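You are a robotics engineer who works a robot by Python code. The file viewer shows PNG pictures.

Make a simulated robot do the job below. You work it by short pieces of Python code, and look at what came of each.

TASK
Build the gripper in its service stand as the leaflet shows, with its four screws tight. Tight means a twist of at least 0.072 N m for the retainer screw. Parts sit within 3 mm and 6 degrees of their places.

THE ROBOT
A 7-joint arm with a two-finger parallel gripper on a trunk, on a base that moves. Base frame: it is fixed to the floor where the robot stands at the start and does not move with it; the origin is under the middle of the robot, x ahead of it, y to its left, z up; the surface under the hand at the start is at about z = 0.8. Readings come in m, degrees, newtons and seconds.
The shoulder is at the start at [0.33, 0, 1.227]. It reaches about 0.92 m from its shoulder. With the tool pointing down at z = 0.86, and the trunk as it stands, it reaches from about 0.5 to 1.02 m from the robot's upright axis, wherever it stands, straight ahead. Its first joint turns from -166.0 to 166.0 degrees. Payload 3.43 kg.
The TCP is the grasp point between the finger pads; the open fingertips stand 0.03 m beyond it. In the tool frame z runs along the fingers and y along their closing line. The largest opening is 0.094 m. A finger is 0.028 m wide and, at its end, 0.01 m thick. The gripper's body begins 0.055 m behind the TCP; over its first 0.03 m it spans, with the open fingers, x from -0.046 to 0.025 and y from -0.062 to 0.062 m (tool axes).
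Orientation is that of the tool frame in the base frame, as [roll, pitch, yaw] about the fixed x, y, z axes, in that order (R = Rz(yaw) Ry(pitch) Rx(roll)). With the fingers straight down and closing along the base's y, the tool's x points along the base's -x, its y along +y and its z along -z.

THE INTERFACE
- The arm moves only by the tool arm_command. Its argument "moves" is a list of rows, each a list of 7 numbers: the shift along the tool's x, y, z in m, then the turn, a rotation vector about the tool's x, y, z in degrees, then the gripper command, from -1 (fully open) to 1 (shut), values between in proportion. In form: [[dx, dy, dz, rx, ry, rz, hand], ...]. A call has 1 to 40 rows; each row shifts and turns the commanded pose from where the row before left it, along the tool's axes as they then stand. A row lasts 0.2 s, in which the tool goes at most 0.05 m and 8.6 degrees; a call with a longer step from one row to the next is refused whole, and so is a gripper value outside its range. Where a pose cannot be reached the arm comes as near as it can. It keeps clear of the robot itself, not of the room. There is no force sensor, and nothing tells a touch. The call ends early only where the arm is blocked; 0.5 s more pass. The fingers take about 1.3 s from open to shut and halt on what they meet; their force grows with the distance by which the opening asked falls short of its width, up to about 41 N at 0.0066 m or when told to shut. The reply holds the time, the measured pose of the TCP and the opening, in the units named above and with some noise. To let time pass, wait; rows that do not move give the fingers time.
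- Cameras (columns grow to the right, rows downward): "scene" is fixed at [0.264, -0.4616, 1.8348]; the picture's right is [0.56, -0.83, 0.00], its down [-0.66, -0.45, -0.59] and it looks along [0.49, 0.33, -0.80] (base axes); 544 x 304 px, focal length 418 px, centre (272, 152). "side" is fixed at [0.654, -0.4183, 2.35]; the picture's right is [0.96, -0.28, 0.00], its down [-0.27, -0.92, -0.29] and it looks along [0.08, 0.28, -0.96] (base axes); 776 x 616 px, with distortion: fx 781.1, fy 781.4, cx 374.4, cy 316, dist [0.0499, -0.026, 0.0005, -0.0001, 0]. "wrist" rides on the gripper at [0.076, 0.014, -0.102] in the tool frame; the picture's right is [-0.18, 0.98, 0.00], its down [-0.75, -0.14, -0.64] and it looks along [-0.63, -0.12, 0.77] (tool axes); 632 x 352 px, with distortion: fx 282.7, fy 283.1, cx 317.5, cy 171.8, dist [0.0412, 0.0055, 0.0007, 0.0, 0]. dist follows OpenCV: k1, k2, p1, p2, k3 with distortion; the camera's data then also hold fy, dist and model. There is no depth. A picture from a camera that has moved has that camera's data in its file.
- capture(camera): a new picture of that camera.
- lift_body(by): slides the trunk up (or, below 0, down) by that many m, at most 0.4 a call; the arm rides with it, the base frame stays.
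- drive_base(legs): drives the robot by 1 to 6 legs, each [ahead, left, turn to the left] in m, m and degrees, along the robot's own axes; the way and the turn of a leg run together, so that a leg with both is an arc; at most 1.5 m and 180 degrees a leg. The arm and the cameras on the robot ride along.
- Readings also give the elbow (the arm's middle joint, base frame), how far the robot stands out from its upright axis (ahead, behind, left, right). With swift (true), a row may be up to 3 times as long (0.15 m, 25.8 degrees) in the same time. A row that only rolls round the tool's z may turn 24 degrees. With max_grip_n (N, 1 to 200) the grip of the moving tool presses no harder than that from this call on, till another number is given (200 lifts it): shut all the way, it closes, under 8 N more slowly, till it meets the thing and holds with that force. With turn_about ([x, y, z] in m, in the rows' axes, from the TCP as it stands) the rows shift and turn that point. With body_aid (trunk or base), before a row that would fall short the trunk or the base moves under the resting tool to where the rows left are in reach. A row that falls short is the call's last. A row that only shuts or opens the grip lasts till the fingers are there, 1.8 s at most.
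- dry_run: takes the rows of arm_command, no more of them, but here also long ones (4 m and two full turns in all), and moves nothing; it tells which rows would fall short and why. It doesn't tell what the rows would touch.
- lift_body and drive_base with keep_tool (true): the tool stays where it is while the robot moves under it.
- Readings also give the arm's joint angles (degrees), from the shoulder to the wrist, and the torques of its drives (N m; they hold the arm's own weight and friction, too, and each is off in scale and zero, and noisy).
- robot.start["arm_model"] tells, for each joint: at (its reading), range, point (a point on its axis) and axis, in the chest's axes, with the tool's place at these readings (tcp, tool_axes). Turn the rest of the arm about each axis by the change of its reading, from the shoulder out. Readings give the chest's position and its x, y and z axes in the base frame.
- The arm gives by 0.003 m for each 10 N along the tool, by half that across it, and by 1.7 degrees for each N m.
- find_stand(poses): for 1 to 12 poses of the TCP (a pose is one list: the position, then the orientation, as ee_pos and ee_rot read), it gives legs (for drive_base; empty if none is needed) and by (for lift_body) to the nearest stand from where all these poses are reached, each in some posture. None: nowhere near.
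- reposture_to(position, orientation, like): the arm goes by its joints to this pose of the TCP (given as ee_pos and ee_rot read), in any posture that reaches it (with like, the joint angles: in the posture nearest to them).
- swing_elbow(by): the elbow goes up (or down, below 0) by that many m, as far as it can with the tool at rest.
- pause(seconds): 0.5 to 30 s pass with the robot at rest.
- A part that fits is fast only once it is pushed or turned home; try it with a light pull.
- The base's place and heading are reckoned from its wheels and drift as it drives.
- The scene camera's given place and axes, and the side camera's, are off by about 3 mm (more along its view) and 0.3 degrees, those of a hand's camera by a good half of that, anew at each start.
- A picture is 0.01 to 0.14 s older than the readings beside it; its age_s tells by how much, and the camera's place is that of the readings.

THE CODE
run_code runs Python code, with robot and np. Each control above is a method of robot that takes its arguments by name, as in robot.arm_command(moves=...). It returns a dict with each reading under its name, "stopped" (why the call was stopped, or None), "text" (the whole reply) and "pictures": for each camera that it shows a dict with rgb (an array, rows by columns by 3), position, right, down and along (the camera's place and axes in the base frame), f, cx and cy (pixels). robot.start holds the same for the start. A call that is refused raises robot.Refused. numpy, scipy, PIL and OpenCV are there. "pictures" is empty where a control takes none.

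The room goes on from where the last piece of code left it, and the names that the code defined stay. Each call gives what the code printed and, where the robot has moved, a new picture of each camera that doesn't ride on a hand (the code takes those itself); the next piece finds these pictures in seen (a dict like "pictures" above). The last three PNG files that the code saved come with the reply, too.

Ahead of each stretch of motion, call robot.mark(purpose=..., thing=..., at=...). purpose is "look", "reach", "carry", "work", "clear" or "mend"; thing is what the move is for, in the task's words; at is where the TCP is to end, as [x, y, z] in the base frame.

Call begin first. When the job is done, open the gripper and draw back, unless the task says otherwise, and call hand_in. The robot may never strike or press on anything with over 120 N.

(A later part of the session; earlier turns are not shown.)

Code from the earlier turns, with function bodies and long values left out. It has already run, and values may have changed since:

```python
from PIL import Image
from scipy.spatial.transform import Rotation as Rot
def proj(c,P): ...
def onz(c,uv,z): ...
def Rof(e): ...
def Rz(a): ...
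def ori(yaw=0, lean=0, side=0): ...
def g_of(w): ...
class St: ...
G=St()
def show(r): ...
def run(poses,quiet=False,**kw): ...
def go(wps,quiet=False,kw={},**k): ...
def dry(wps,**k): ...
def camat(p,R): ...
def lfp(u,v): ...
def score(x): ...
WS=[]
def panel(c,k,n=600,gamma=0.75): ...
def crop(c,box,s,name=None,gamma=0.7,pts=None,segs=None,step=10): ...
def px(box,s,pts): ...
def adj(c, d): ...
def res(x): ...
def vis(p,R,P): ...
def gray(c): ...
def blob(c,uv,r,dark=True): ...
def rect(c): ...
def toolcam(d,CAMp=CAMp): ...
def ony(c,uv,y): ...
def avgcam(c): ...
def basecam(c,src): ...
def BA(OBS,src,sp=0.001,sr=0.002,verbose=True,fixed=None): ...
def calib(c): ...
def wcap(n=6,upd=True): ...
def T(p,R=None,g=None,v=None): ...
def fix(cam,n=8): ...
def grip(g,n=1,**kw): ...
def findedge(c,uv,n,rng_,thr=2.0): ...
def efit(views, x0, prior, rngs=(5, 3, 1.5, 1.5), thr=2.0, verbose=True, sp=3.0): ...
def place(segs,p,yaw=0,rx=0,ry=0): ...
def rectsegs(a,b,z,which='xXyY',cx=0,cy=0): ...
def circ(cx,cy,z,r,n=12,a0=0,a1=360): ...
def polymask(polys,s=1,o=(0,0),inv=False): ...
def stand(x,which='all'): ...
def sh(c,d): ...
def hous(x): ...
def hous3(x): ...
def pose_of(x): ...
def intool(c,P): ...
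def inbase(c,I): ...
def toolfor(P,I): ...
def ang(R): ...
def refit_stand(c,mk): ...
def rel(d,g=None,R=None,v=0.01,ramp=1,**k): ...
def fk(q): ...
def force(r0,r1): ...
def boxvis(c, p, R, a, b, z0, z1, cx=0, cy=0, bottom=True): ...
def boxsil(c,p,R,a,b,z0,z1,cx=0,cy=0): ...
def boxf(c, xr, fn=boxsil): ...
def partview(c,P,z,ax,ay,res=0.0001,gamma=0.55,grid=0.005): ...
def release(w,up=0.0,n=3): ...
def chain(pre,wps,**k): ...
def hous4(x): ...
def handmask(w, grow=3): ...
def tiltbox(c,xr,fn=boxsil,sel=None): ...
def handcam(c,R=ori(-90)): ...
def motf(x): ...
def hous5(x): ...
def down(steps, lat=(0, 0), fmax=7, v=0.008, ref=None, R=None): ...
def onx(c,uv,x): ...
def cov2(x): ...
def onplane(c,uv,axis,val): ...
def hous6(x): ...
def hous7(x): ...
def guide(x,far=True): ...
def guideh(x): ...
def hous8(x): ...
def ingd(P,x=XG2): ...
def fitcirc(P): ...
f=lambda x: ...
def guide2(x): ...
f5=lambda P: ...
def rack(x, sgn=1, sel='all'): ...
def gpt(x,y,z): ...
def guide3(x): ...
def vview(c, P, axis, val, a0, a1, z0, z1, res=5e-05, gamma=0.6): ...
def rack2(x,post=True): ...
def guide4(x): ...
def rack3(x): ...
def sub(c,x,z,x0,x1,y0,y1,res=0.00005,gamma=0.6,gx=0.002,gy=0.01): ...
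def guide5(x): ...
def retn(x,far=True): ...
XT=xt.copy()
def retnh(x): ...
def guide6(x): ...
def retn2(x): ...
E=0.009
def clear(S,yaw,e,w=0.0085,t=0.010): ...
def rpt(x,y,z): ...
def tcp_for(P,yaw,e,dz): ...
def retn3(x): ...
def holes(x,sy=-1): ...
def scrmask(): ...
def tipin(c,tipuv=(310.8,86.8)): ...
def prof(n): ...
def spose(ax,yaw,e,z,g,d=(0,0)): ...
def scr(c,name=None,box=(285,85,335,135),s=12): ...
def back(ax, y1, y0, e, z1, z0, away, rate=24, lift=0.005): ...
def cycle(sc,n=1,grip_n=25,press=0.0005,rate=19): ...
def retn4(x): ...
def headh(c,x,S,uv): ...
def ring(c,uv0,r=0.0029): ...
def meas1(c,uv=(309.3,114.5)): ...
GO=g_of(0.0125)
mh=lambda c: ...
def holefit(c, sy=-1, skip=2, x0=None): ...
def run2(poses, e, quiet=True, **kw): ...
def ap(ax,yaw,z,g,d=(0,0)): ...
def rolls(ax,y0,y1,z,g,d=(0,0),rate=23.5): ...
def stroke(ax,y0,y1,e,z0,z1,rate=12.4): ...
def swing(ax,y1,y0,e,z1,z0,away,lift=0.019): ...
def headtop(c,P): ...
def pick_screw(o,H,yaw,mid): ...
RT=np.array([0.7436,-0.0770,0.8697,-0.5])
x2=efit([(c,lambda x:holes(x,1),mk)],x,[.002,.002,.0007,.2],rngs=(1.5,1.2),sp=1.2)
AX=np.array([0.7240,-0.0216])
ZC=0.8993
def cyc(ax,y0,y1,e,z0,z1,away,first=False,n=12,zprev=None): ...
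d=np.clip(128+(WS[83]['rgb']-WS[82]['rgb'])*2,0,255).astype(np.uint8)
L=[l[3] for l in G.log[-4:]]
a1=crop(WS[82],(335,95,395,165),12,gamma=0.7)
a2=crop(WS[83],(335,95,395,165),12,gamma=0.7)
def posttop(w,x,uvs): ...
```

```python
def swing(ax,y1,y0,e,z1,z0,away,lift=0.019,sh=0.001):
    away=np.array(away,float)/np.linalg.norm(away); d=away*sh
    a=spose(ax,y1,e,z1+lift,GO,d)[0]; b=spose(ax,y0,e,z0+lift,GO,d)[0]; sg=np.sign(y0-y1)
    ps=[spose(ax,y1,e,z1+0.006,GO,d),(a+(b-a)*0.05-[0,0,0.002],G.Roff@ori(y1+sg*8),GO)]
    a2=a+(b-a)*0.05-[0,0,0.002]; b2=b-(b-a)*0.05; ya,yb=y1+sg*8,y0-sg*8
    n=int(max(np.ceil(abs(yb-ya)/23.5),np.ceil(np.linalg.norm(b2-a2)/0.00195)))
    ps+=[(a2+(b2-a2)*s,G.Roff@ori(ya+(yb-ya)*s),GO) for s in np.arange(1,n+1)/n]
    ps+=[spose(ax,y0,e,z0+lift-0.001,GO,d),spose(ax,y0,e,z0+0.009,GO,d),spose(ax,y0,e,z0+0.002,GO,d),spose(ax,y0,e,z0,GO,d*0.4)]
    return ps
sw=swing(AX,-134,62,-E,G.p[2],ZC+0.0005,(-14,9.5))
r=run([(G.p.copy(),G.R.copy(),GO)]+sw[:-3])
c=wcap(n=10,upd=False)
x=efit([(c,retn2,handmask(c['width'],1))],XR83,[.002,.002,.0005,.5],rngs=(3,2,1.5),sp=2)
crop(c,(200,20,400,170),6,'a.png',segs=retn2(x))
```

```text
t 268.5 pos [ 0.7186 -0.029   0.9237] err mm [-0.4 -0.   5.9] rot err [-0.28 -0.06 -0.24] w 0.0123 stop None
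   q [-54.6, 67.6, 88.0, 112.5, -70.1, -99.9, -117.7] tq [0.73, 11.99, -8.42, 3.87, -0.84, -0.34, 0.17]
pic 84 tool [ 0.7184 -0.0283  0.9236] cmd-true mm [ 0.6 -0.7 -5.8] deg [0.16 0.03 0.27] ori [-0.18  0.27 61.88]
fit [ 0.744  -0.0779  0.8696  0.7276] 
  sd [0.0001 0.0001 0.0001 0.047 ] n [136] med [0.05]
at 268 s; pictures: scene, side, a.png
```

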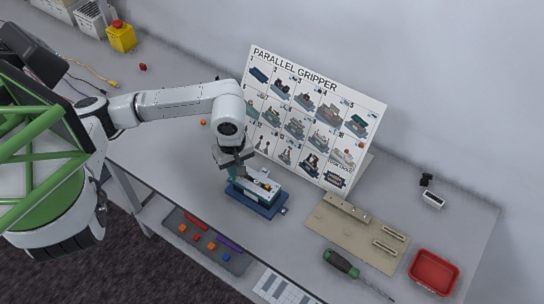

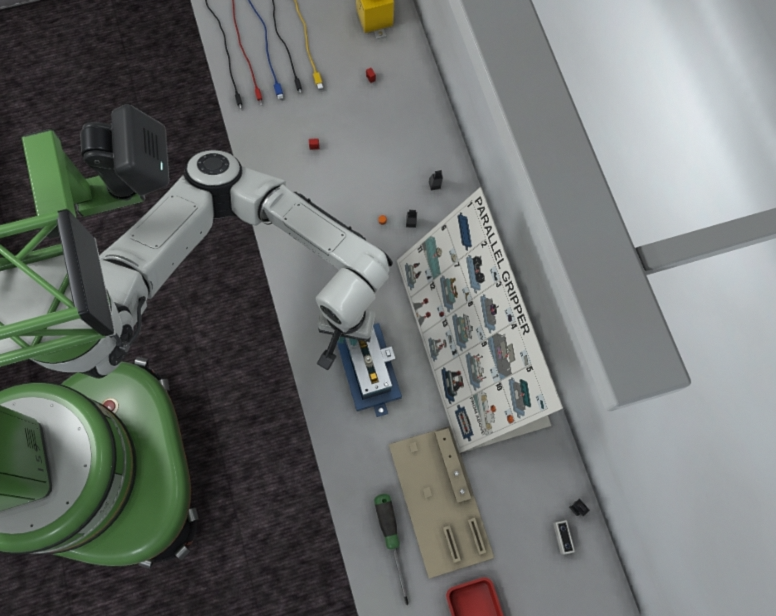

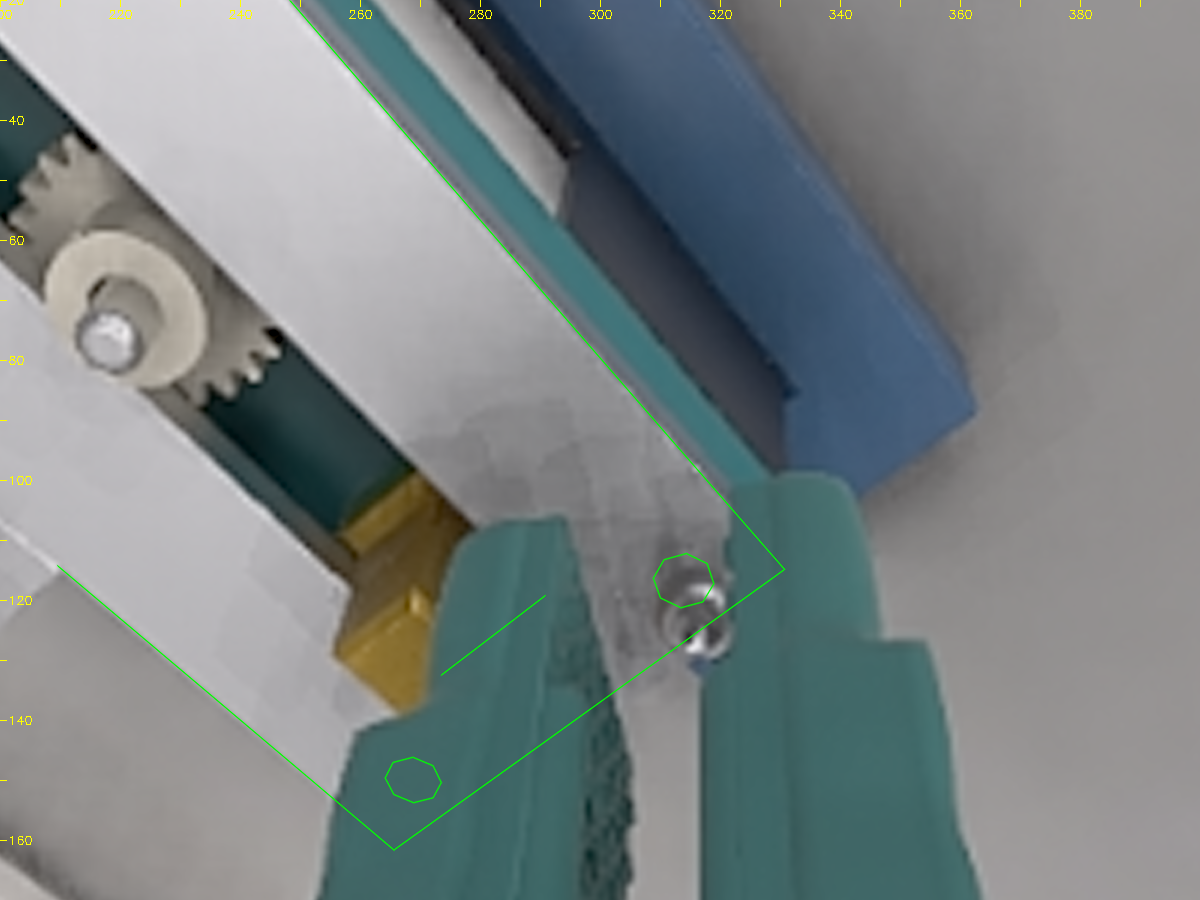

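```python
for l in G.log[-12:]:
    r=l[3]; print(r['time'],np.round((np.array(r['ee_pos'])-l[0])*1000,1),r['joint angles'],[ (k,v) for k,v in r.items() if 'chest' in k and 'pos' in k or k=='elbow'])
print(G.last['text'])
print(headh(c,x,(-0.02,0.056),(316.3,125.3)))
crop(c,(295,100,335,140),18,'a.png',segs=retn2(x),gamma=0.8)
```

```text
222.1 [0.6 0.1 1.5] [-2.5, 79.0, 99.2, 57.5, -85.9, -76.5, 33.4] [('elbow', [0.6937, -0.0217, 1.1426]), ('chest position', [0.3311, -0.0003, 1.2198])]
228.6 [-0.4  0.7  0.4] [-55.0, 82.4, 98.7, 111.4, -80.0, -84.7, -157.7] [('elbow', [0.5715, 0.2777, 1.1705]), ('chest position', [0.3315, -0.0007, 1.2227])]
229.9 [0.4 0.3 0.7] [-54.8, 81.9, 99.1, 111.1, -79.3, -84.4, -157.7] [('elbow', [0.5732, 0.2774, 1.1648]), ('chest position', [0.3315, -0.0007, 1.2227])]
231.2 [-0.3  1.1  1.9] [-54.7, 80.4, 100.5, 110.4, -77.5, -83.6, -157.4] [('elbow', [0.5684, 0.277, 1.1548]), ('chest position', [0.3316, -0.0007, 1.2227])]
231.8 [-0.2  2.   1.8] [-54.8, 80.2, 100.7, 110.3, -77.3, -83.6, -157.3] [('elbow', [0.5677, 0.2768, 1.1512]), ('chest position', [0.3314, -0.0006, 1.2227])]
232.9 [ 0.6 -0.7  3. ] [-53.7, 82.6, 102.6, 109.2, -79.1, -80.6, -123.5] [('elbow', [0.5792, 0.2748, 1.1673]), ('chest position', [0.3304, 0.0012, 1.2234])]
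234.5 [0.2 0.5 1.6] [-52.0, 81.9, 102.5, 110.2, -78.4, -81.2, -126.2] [('elbow', [0.5835, 0.2663, 1.163]), ('chest position', [0.3305, 0.0011, 1.2234])]
239.9 [0.1 0.8 2.8] [-53.1, 83.6, 103.4, 108.8, -79.6, -79.5, 76.3] [('elbow', [0.5804, 0.2725, 1.1742]), ('chest position', [0.3306, 0.0011, 1.2232])]
248.4 [-0.5 -0.3  1. ] [-52.9, 83.6, 103.5, 108.6, -79.8, -79.5, 76.7] [('elbow', [0.5788, 0.2752, 1.177]), ('chest position', [0.3307, 0.0011, 1.2234])]
257.1 [0.1 0.6 5. ] [-53.1, 82.9, 102.7, 108.6, -79.4, -80.6, 77.0] [('elbow', [0.5806, 0.2735, 1.1696]), ('chest position', [0.3306, 0.0011, 1.2233])]
265.2 [-0.7  0.4  2.4] [-53.1, 83.9, 102.8, 109.1, -80.0, -80.3, 76.7] [('elbow', [0.5788, 0.2702, 1.1715]), ('chest position', [0.3296, 0.0004, 1.2188])]
268.5 [-0.4 -0.   5.9] [-54.6, 67.6, 88.0, 112.5, -70.1, -99.9, -117.7] [('elbow', [0.56, 0.259, 1.0851]), ('chest position', [0.33, -0.0002, 1.2235])]
time: 268.5
ee_pos: [0.7186, -0.029, 0.9237]
ee_rot: [-179.9, -0.4, -118.1]
width: 0.0123
joint angles: [-54.6, 67.6, 88.0, 112.5, -70.1, -99.9, -117.7]
joint torques: [0.73, 11.99, -8.42, 3.87, -0.84, -0.34, 0.17]
elbow: [0.56, 0.259, 1.0851]
joints allow a turn about the tool's z of: [190.0, -60.0]
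trunk travel left (down, up): [-0.418, 0.192]
robot x, y, heading: [0.0017, 0.0062, 0.0]
stands out: [0.822, 0.45, 0.338, 0.29]
chest position: [0.33, -0.0002, 1.2235]
chest axes: [[1.0, 0.0, -0.0002], [0.0, 1.0, -0.0001], [0.0002, 0.0001, 1.0]]
[-21.2127  57.0205  10.3646]
at 268 s; pictures: a.png
```

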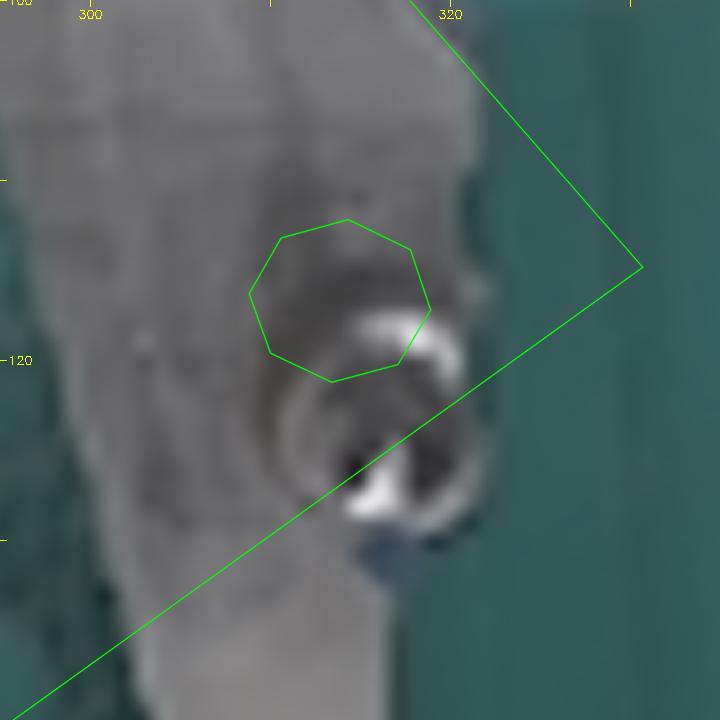

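```python
def retn3(x):
    a,b,h,r,sa,sb=XT[6:12]
    S=[[(-a,b,0),(-a,-b,0)],[(a,b,0),(a,0.014,0)],[(a,-b,0),(a,-0.016,0)]]+rectsegs(a,b,0,'yY')+rectsegs(sa,sb,0,'xXyY')
    return place(S,x[:3],x[3])
crop(c,(60,0,400,200),4,'a.png',segs=retn3(x),gamma=0.8)
crop(c,(285,100,335,150),16,'b.png',gamma=0.8)
```

```text
at 268 s; pictures: a.png, b.png
```

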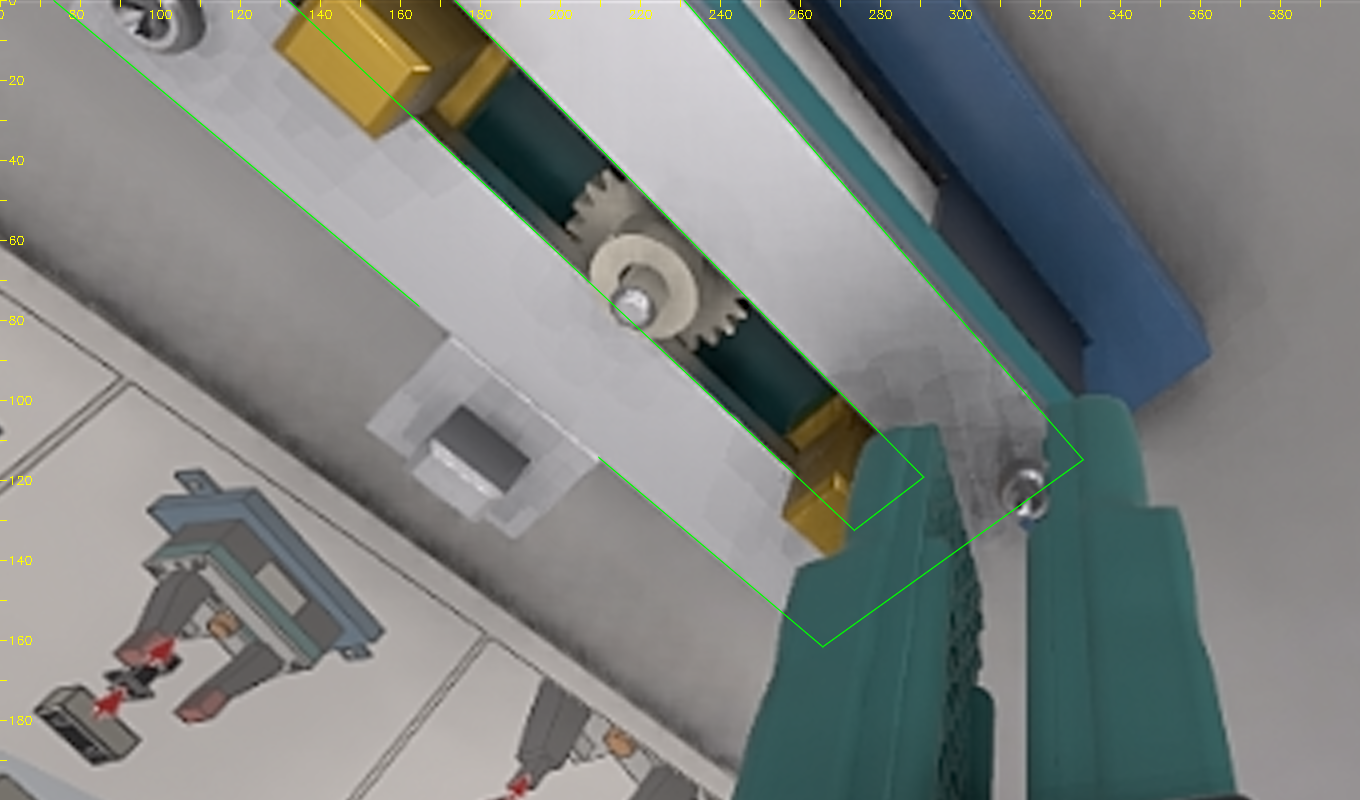

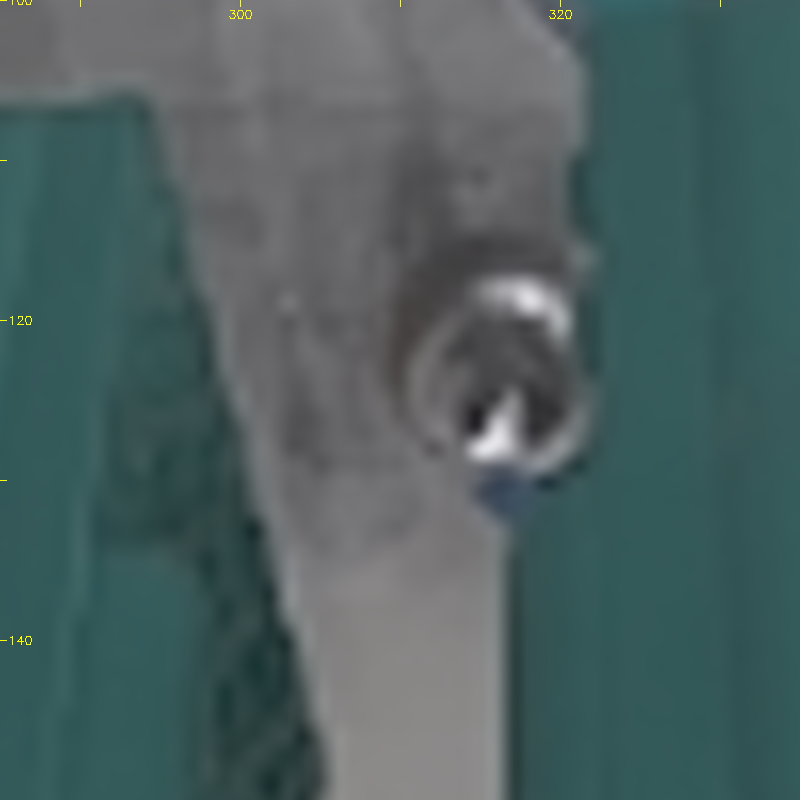

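```python
P=onz(c,[(305,136),(313.5,130.2)],x[2]); print([ingd(p,x)*1000 for p in P])
x3=x.copy(); x3[:3]+=Rz(x[3])@[0,np.mean([ingd(p,x)[1] for p in P])-XT[7],0]; print(x3)
print('head',headh(c,x3,(-0.02,0.056),(316.2,124.5)))
print('shaft',headh(c,x3,(0,0),(218.5,76.3)))
print('screw1',headh(c,x3,(0.02,-0.056),(97,3)))
print(posttop(c,x3,[(128.7,11.5),(153.5,34.5),(167,17)]),posttop(c,x3,[(255.7,129.5),(269,118.5)]))
print('cmd axis in ret',ingd(c['tool'][0]-c['tool'][1][:,0]*E,x3)*1000)
print(proj(c,[x3[:3]+Rz(x3[3])@[-0.02,0.056,z] for z in(0,0.004,0.006,0.008)]))
```

```text
[array([-6.4585, 63.1533,  0.    ]), array([-13.6053,  63.3059,   0.    ])]
[ 0.7439 -0.0762  0.8696  0.7276]
head [-20.3561  56.3001   7.2815]
shaft [-0.0287  0.2015 10.5659]
screw1 [ 20.2626 -55.429    2.219 ]
[[  5.2 -42.3]
 [  5.4 -30.8]
 [ -5.9 -30.9]] [[ 6.5 33.3]
 [-4.7 33.1]]
cmd axis in ret [-20.5755  56.1398  53.988 ]
[[315.5305 118.5545]
 [315.4783 121.7683]
 [315.4514 123.4175]
 [315.4241 125.096 ]]
at 268 s; pictures: none, as the robot has not moved
```

```python
AX=np.array([0.7238,-0.0213]); z=G.p[2]
d=np.array([-0.83,0.56])*0.0004
r=run([spose(AX,62,-E,z-dz,GO,d) for dz in(0.004,0.012,0.018,0.020)])
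c=wcap(n=10,upd=False); print('h',(c['tool'][0][2]-RT[2])*1000)
a1=crop(WS[81],(280,110,340,170),10,gamma=0.6);a2=crop(c,(280,110,340,170),10,gamma=0.6); Image.fromarray(np.hstack([a1,a2])).save('a.png')
print(G.last['chest position'])
```

```text
t 269.5 pos [ 0.7197 -0.0278  0.9016] err mm [0.4 1.2 3.7] rot err [-0.23  0.03 -0.44] w 0.0123 stop None
   q [-55.0, 66.8, 90.4, 111.6, -68.5, -97.8, -116.8] tq [0.5, 12.16, -8.11, 4.64, -0.8, -0.15, 0.1]
pic 85 tool [ 0.7196 -0.0282  0.9019] cmd-true mm [-0.4 -0.9 -4. ] deg [ 0.15 -0.07  0.49] ori [-0.12  0.35 61.65]
h 32.18479922469364
[0.33, 0.0004, 1.2202]
at 270 s; pictures: scene, side, a.png
```

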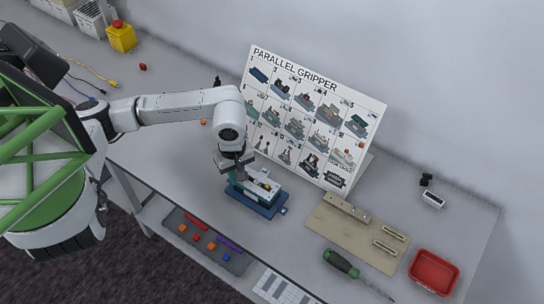

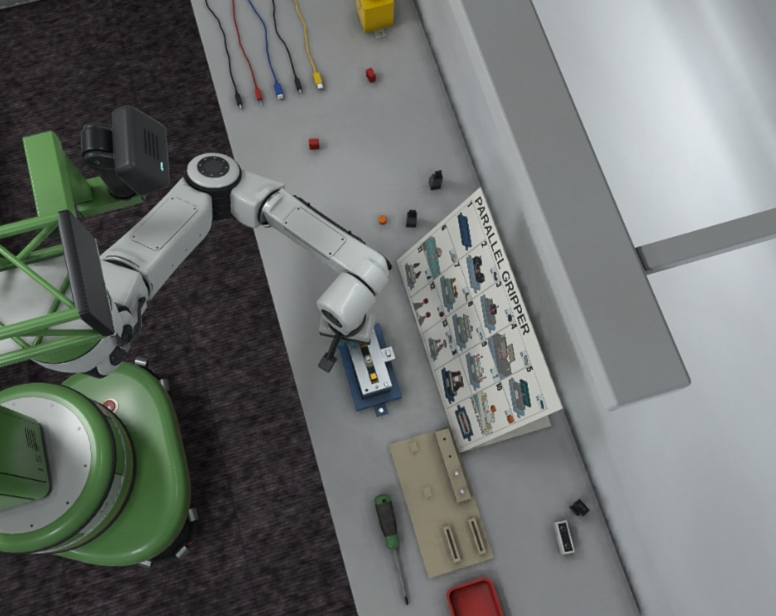

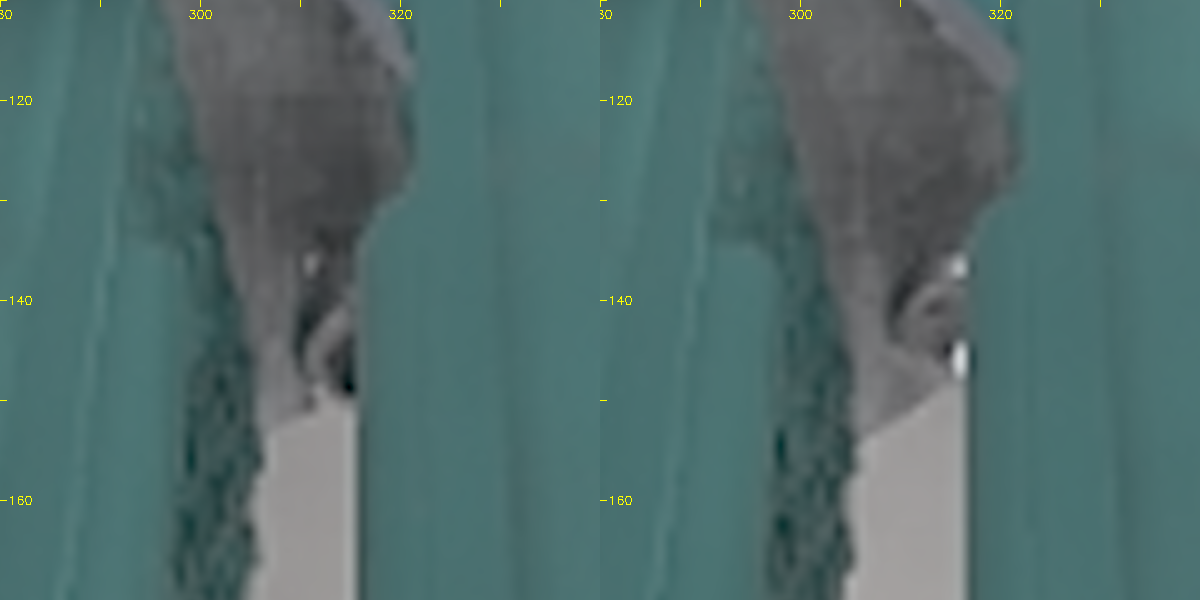

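```python
def ret(ax,y1,y0,e,z1,z0,away,sh=0.0004,up=0.001,rate=12.2):
    away=np.array(away,float)/np.linalg.norm(away)
    n=int(np.ceil(abs(y1-y0)/rate+0.8)); w=np.ones(n); w[0]=w[-1]=0.6; S=np.cumsum(w)/w.sum(); ps=[]
    for i,s in enumerate(S):
        b=min(1,(i+1)/2,(n-1-i)/2)
        ps.append(spose(ax,y1+(y0-y1)*s,e,z1+(z0-z1)*s+up*b,GO,away*sh*min(1,(i+1)/2)))
    return ps
def info(r):
    a=Rot.from_matrix(Rof(r['ee_rot'])@G.R.T).as_rotvec(degrees=True)
    print('t',r['time'],'w',r['width'],'q7 tq',r['joint torques'][6],'yaw lag',round(a[2],2),'h',round((r['ee_pos'][2]-RT[2])*1000,1),'err',np.round((np.array(r['ee_pos'])-G.p)*1000,1),'tq',r['joint torques'][:6],'elbow',r['elbow'][2],'chest',r['chest position'][2],r['stopped'])
z=G.p[2]
r=run([(G.p.copy(),G.R.copy(),1)]+stroke(AX,62,-134,-E,z,z+0.0003),quiet=True,max_grip_n=12); info(r)
c=wcap(upd=False); print('h',(c['tool'][0][2]-RT[2])*1000); crop(c,(200,60,520,220),4,'a.png',gamma=0.7)
```

```text
t 274.2 w 0.0081 q7 tq 0.16 yaw lag -0.54 h 30.8 err [-0.8  0.7  2.4] tq [0.88, 13.78, -8.76, 2.53, -0.82, -0.39] elbow 1.1775 chest 1.2274 None
pic 86 tool [ 0.7296 -0.0136  0.9008] cmd-true mm [ 0.4 -1.2 -2.7] deg [ 0.26 -0.11  0.59] ori [  -0.51   -0.32 -134.44]
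h 31.1326860015676
at 274 s; pictures: scene, side, a.png
```

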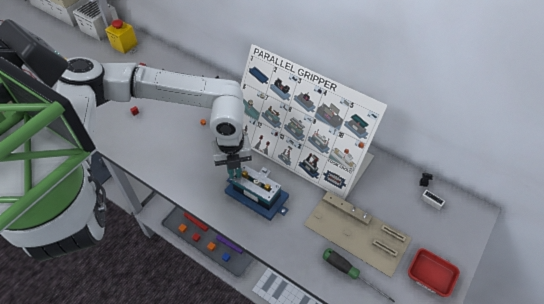

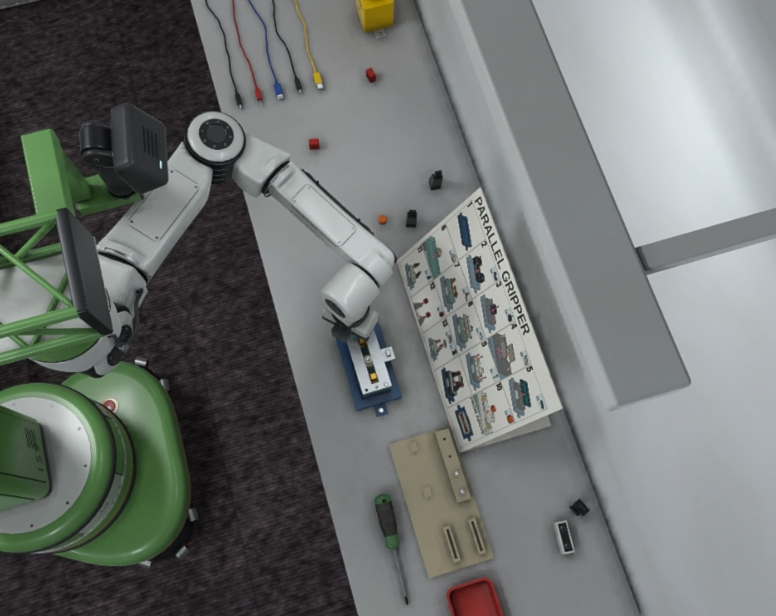

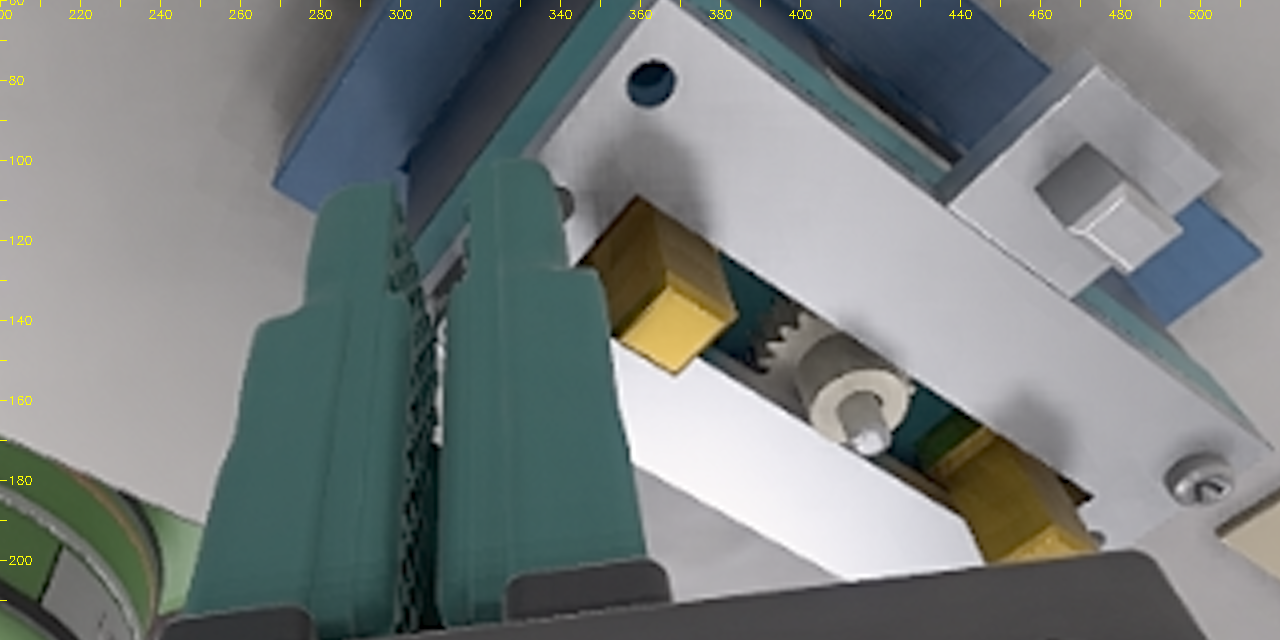

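```python
z=G.p[2]
r=run([(G.p.copy(),G.R.copy(),GO)]+ret(AX,-134,64,-E,z+0.0005,z+0.0010,(-14,9.5)),quiet=True); info(r)
c=wcap(n=8,upd=False); print('h',(c['tool'][0][2]-RT[2])*1000)
a1=crop(WS[85],(250,90,340,170),7,gamma=0.6);a2=crop(c,(250,90,340,170),7,gamma=0.6); Image.fromarray(np.hstack([a1,a2])).save('a.png')
```

```text
Traceback (most recent call last):
  File "code118", line 2, in <module>
    r=run([(G.p.copy(),G.R.copy(),GO)]+ret(AX,-134,64,-E,z+0.0005,z+0.0010,(-14,9.5)),quiet=True); info(r)
  File "code3", line 49, in run
    r=robot.arm_command(moves=rows_from(ch),**kw)
Refused: row 3 steps farther than a row can; nothing moved
at 274 s; pictures: scene, side
```

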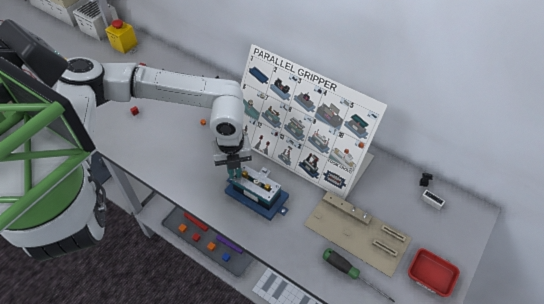

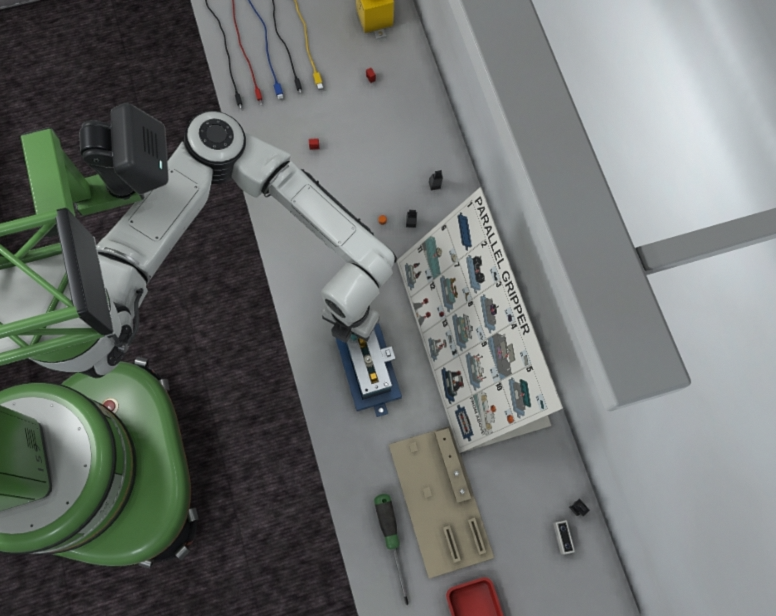

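```python
def ret(ax,y1,y0,e,z1,z0,away,sh=0.0004,up=0.001,rate=12.2):
    away=np.array(away,float)/np.linalg.norm(away)
    n=int(np.ceil(abs(y1-y0)/rate+0.8)); w=np.ones(n); w[0]=w[-1]=0.6; S=np.cumsum(w)/w.sum(); ps=[]
    for i,s in enumerate(S):
        ps.append(spose(ax,y1+(y0-y1)*s,e,z0+(up if i<n-1 else 0),GO,away*sh))
    return ps
z=G.p[2]
r=run([(G.p.copy(),G.R.copy(),GO)]+ret(AX,-134,64,-E,z,z+0.0010,(-14,9.5)),quiet=True); info(r)
c=wcap(n=8,upd=False); print('h',(c['tool'][0][2]-RT[2])*1000)
a1=crop(WS[85],(250,90,340,170),7,gamma=0.6);a2=crop(c,(250,90,340,170),7,gamma=0.6); Image.fromarray(np.hstack([a1,a2])).save('a.png')
```

```text
t 278.7 w 0.0119 q7 tq 0.19 yaw lag -0.24 h 33.6 err [0.5 0.8 4.1] tq [0.82, 11.62, -7.62, 4.44, -0.71, -0.11] elbow 1.0674 chest 1.2276 None
pic 87 tool [ 0.7197 -0.028   0.9039] cmd-true mm [-0.1 -1.1 -4.8] deg [0.17 0.08 0.24] ori [-0.21  0.23 63.91]
h 34.20602208025547
at 279 s; pictures: scene, side, a.png
```

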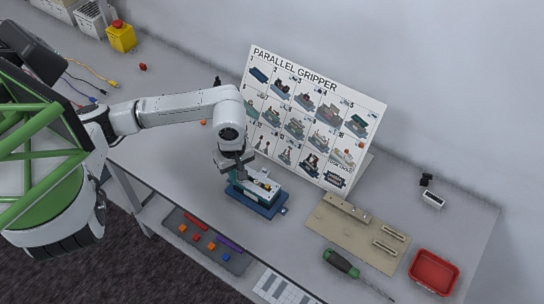

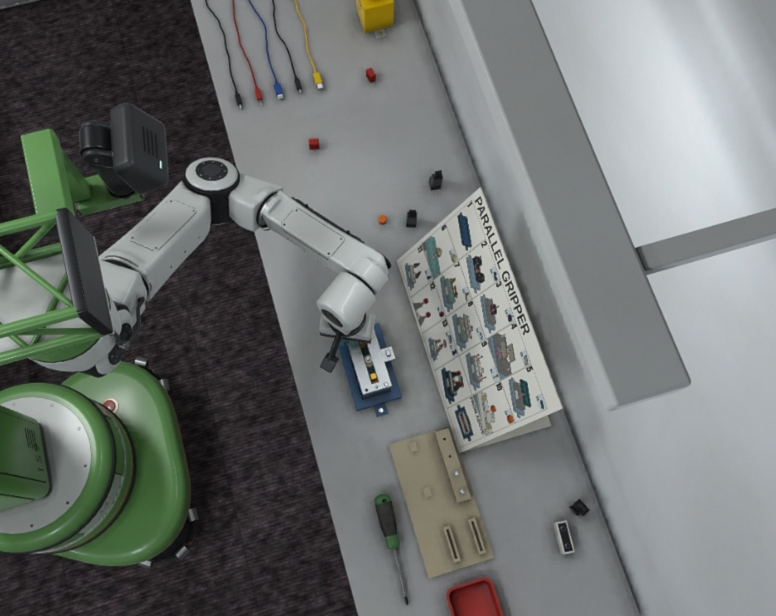

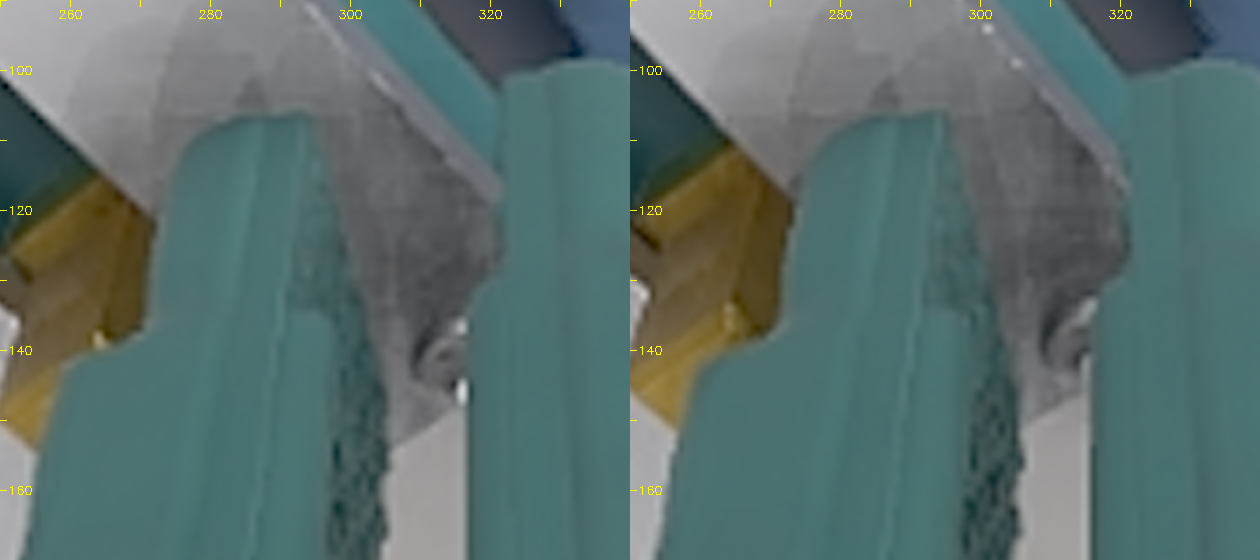

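```python
ZS,ZE=0.8971,0.8984
def cyc(ax,y0,y1,e,zs,ze,away,first=False,n=12,up=0.0022):
    if first: ps=[spose(ax,y0,e,zs,GO)]
    else:
        ps=[(G.p.copy(),G.R.copy(),GO)]+ret(ax,y1,y0,e,ze,zs,away,up=up)
    ps+=[(ps[-1][0].copy(),ps[-1][1].copy(),1)]+stroke(ax,y0,y1,e,zs,ze,rate=12.3)
    r=run(ps,quiet=True,max_grip_n=n); info(r); return r
r=cyc(AX,64,-134,-E,ZS,ZE,(-14,9.5),first=True)
for i in range(2):
    if r['width']<0.0068 or r['joint torques'][6]>0.28 or r['stopped']: break
    r=cyc(AX,64,-134,-E,ZS,ZE,(-14,9.5))
c=wcap(upd=False); print('h',(c['tool'][0][2]-RT[2])*1000); crop(c,(200,60,520,220),4,'a.png',gamma=0.7)
```

```text
t 283.6 w 0.0076 q7 tq 0.2 yaw lag -0.34 h 33.3 err [-0.2  0.5  4.6] tq [3.27, 13.43, -10.16, 2.71, -1.17, 0.4] elbow 1.1804 chest 1.2251 None
t 292.8 w 0.0076 q7 tq 0.1 yaw lag -0.34 h 32.6 err [-0.2  0.4  3.9] tq [1.13, 13.52, -9.52, 3.01, -0.88, 0.33] elbow 1.1804 chest 1.2249 None
t 302.3 w 0.0079 q7 tq 0.05 yaw lag -0.54 h 31.7 err [-0.7  0.5  3. ] tq [1.64, 13.59, -9.67, 2.17, -0.9, -0.12] elbow 1.1815 chest 1.2278 None
pic 88 tool [ 0.73   -0.015   0.9023] cmd-true mm [ 0.1  0.2 -3.9] deg [ 0.05 -0.24  0.56] ori [  -0.55   -0.01 -134.41]
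h 32.57789569474689
at 302 s; pictures: scene, side, a.png
```

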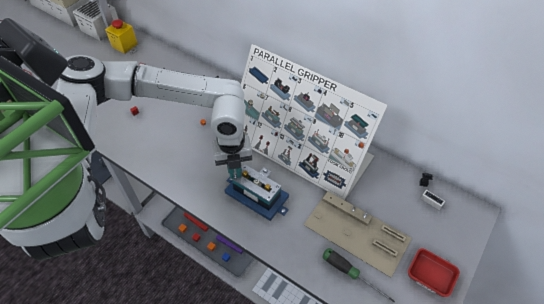

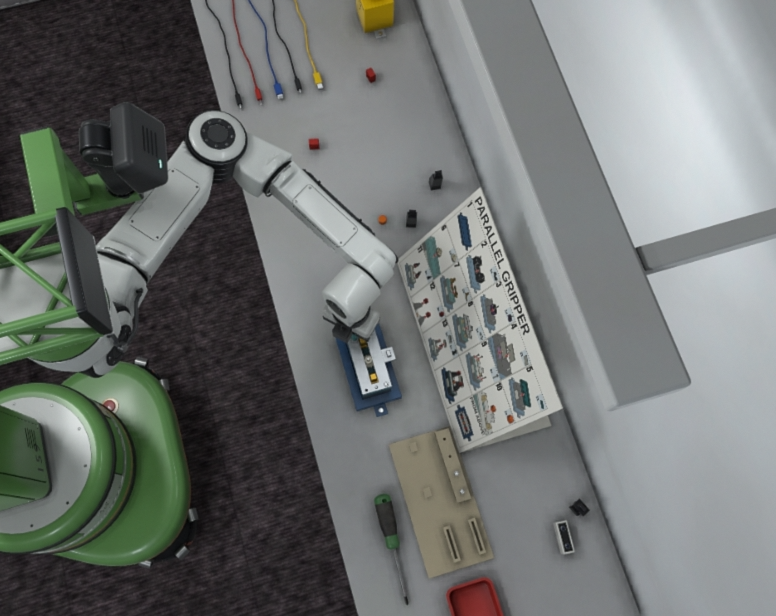

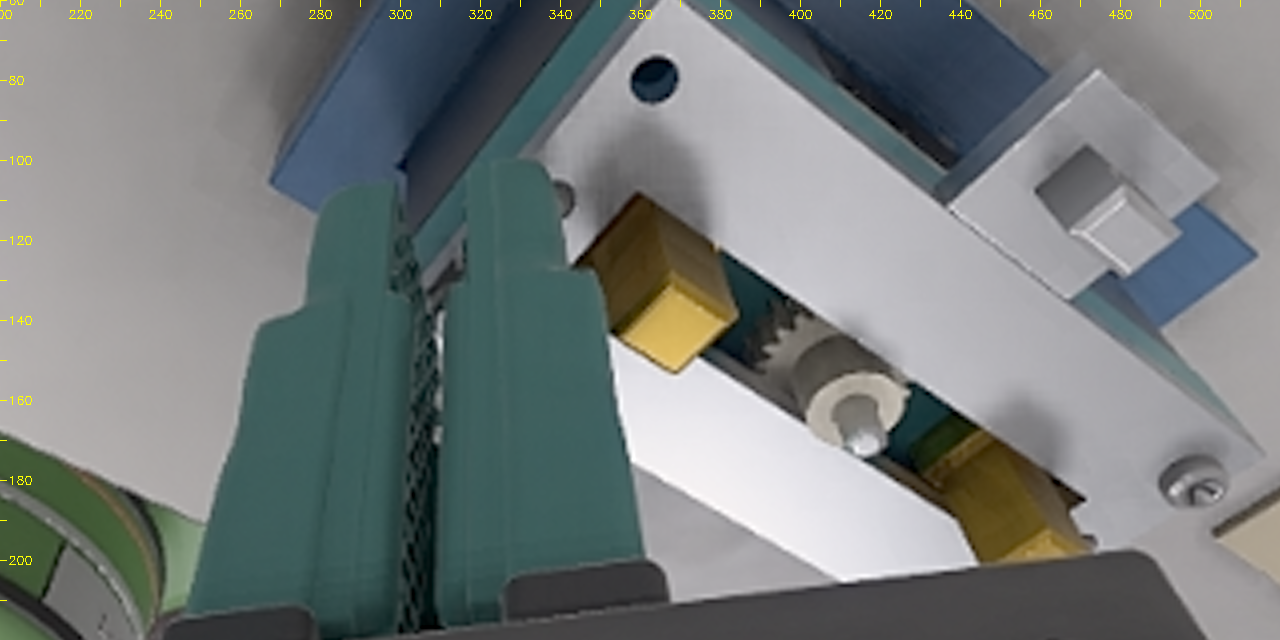

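```python
r=run([(G.p.copy(),G.R.copy(),GO)]+ret(AX,-134,64,-E,ZE,ZS,(-14,9.5),up=0.0022),quiet=True); info(r)
c=wcap(n=10,upd=False); print('h',(c['tool'][0][2]-RT[2])*1000)
A=[crop(WS[k],(295,122,325,157),14,gamma=0.6) for k in(81,85,87,len(WS)-1)]; Image.fromarray(np.hstack(A)).save('a.png')
```

```text
t 306.9 w 0.0129 q7 tq 0.09 yaw lag -0.14 h 32.0 err [ 0.8 -0.3  4.6] tq [1.09, 12.24, -8.08, 4.1, -0.82, -0.22] elbow 1.0802 chest 1.2266 None
pic 89 tool [ 0.7197 -0.0289  0.9024] cmd-true mm [-0.2 -0.3 -5.2] deg [-0.12 -0.39  0.15] ori [ 0.3   0.49 63.99]
h 32.66437279935219
at 307 s; pictures: scene, side, a.png
```

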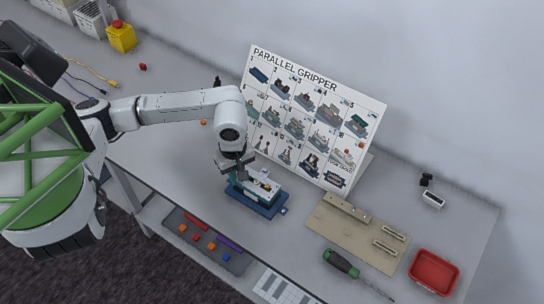

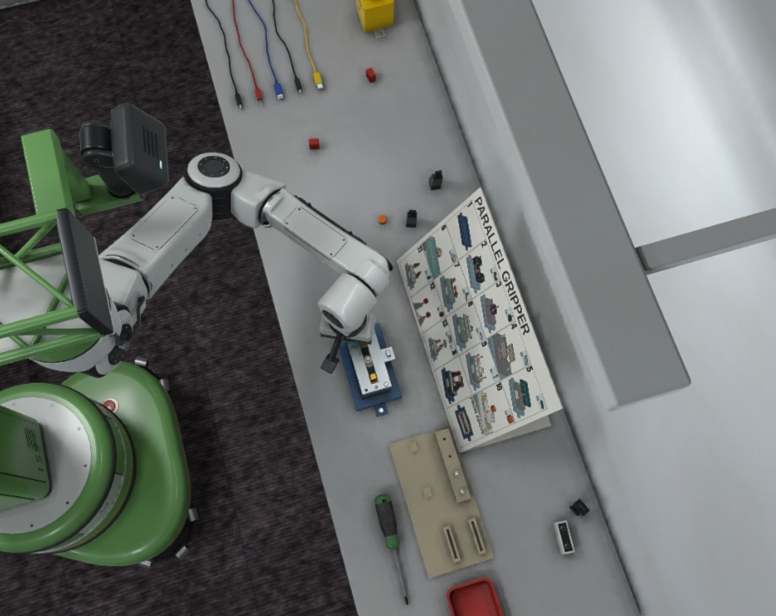

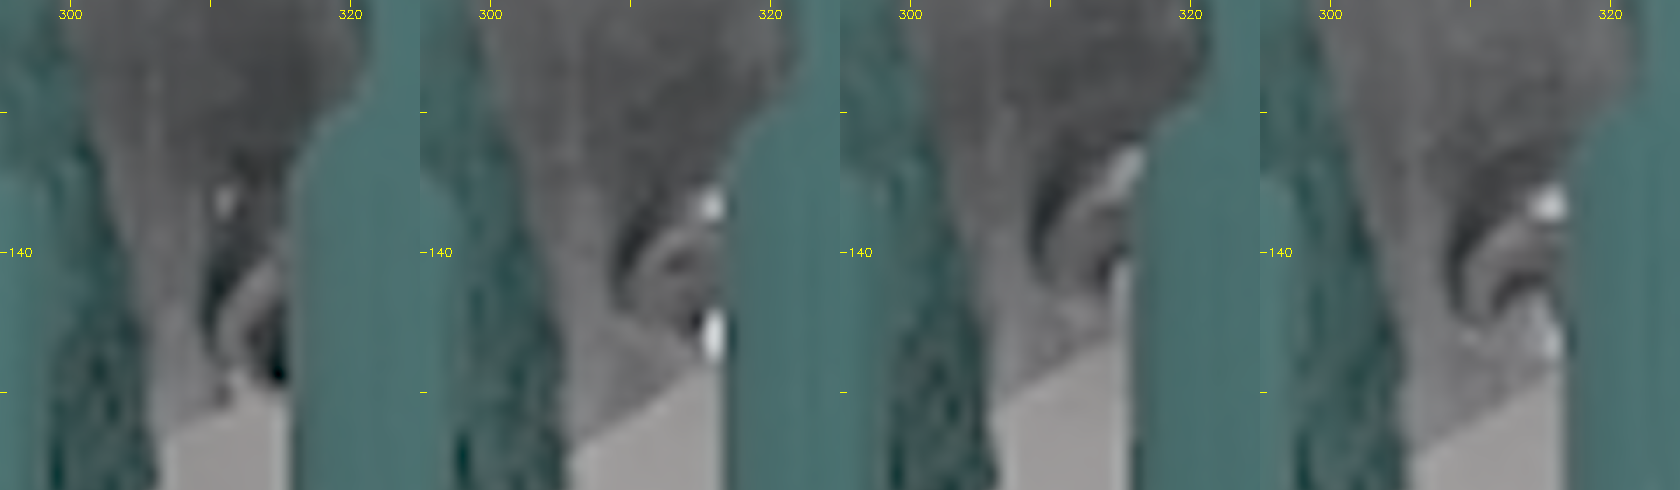

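```python
x=efit([(c,retn3,handmask(c['width'],1))],x3,[.002,.002,.0005,.5],rngs=(3,2,1.5),sp=2)
P=onz(c,[(307,153.8),(315,149.5)],x[2]); x4=x.copy(); x4[:3]+=Rz(x[3])@[0,np.mean([ingd(p,x)[1] for p in P])-XT[7],0]; print(x4)
print('head',headh(c,x4,(-0.02,0.056),(315.5,143.3)), 'axis',ingd(c['tool'][0]-c['tool'][1][:,0]*E,x4)*1000)
z=ZS-0.0008
r=run([spose(AX,64,-E,z,GO),spose(AX,64,-E,z,1)]+stroke(AX,64,14,-E,z,z),quiet=True,max_grip_n=20); info(r)
```

```text
fit [ 0.7444 -0.0758  0.8698  0.0408] 
  sd [0.0001 0.0002 0.0001 0.0381] n [249] med [0.07]
[ 0.7444 -0.0758  0.8698  0.0408]
head [-19.9095  55.9325   4.6796] axis [-20.7209  54.9972  32.5142]
t 309.1 w 0.0079 q7 tq 0.19 yaw lag -0.24 h 31.2 err [-0.8 -0.3  4.6] tq [3.12, 12.09, -8.25, 4.23, -0.88, 0.37] elbow 1.1101 chest 1.2267 None
at 309 s; pictures: scene, side
```

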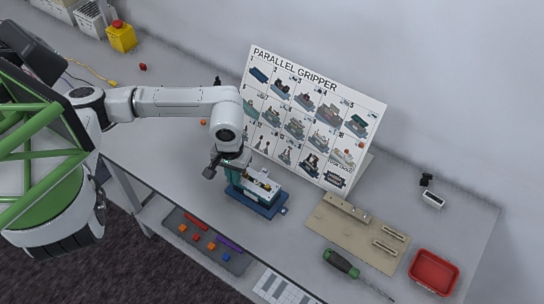

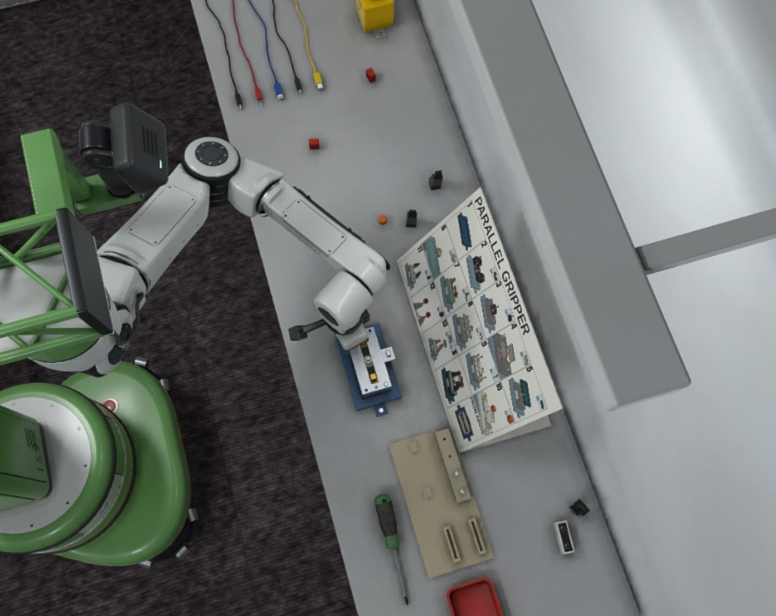

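```python
def tq(n=8):
    R=[robot.capture(camera='wrist') for i in range(n)]
    return np.mean([r['joint torques'] for r in R],0) if 'joint torques' in R[0] else np.array(G.last['joint torques'])
print(list(robot.capture(camera='wrist').keys())); print(np.round(tq(),3))
def tight(ax,yaws,e,zs,ze,n=20,thr=0.3):
    y0=yaws[0]; Z=np.interp(-np.array(yaws),[-yaws[0],-yaws[-1]],[zs,ze])
    for i in range(1,len(yaws)):
        r=run(stroke(ax,yaws[i-1],yaws[i],e,Z[i-1],Z[i],rate=12.3),quiet=True,max_grip_n=n); info(r); t=tq(); print('  yaw',yaws[i],'mean q7',round(t[6],3))
        if t[6]>thr or r['width']<0.0068 or r['stopped']: return yaws[i]
    return None
yy=tight(AX,[14,-60,-134],-E,z,z+0.0005)
```

```text
['stopped', 'text', 'taken', 'pictures']
[ 3.12 12.09 -8.25  4.23 -0.88  0.37  0.19]
t 310.8 w 0.0079 q7 tq 0.16 yaw lag -0.64 h 31.2 err [0.8 0.4 4.4] tq [2.65, 12.98, -9.2, 2.85, -0.67, 0.6] elbow 1.1515 chest 1.2282 None
  yaw -60 mean q7 0.16
t 313.0 w 0.0076 q7 tq 0.2 yaw lag -0.54 h 31.5 err [0.1 1.4 4.4] tq [3.78, 13.42, -9.74, 2.84, -1.24, 0.66] elbow 1.1827 chest 1.2286 None
  yaw -134 mean q7 0.2
at 313 s; pictures: scene, side
```

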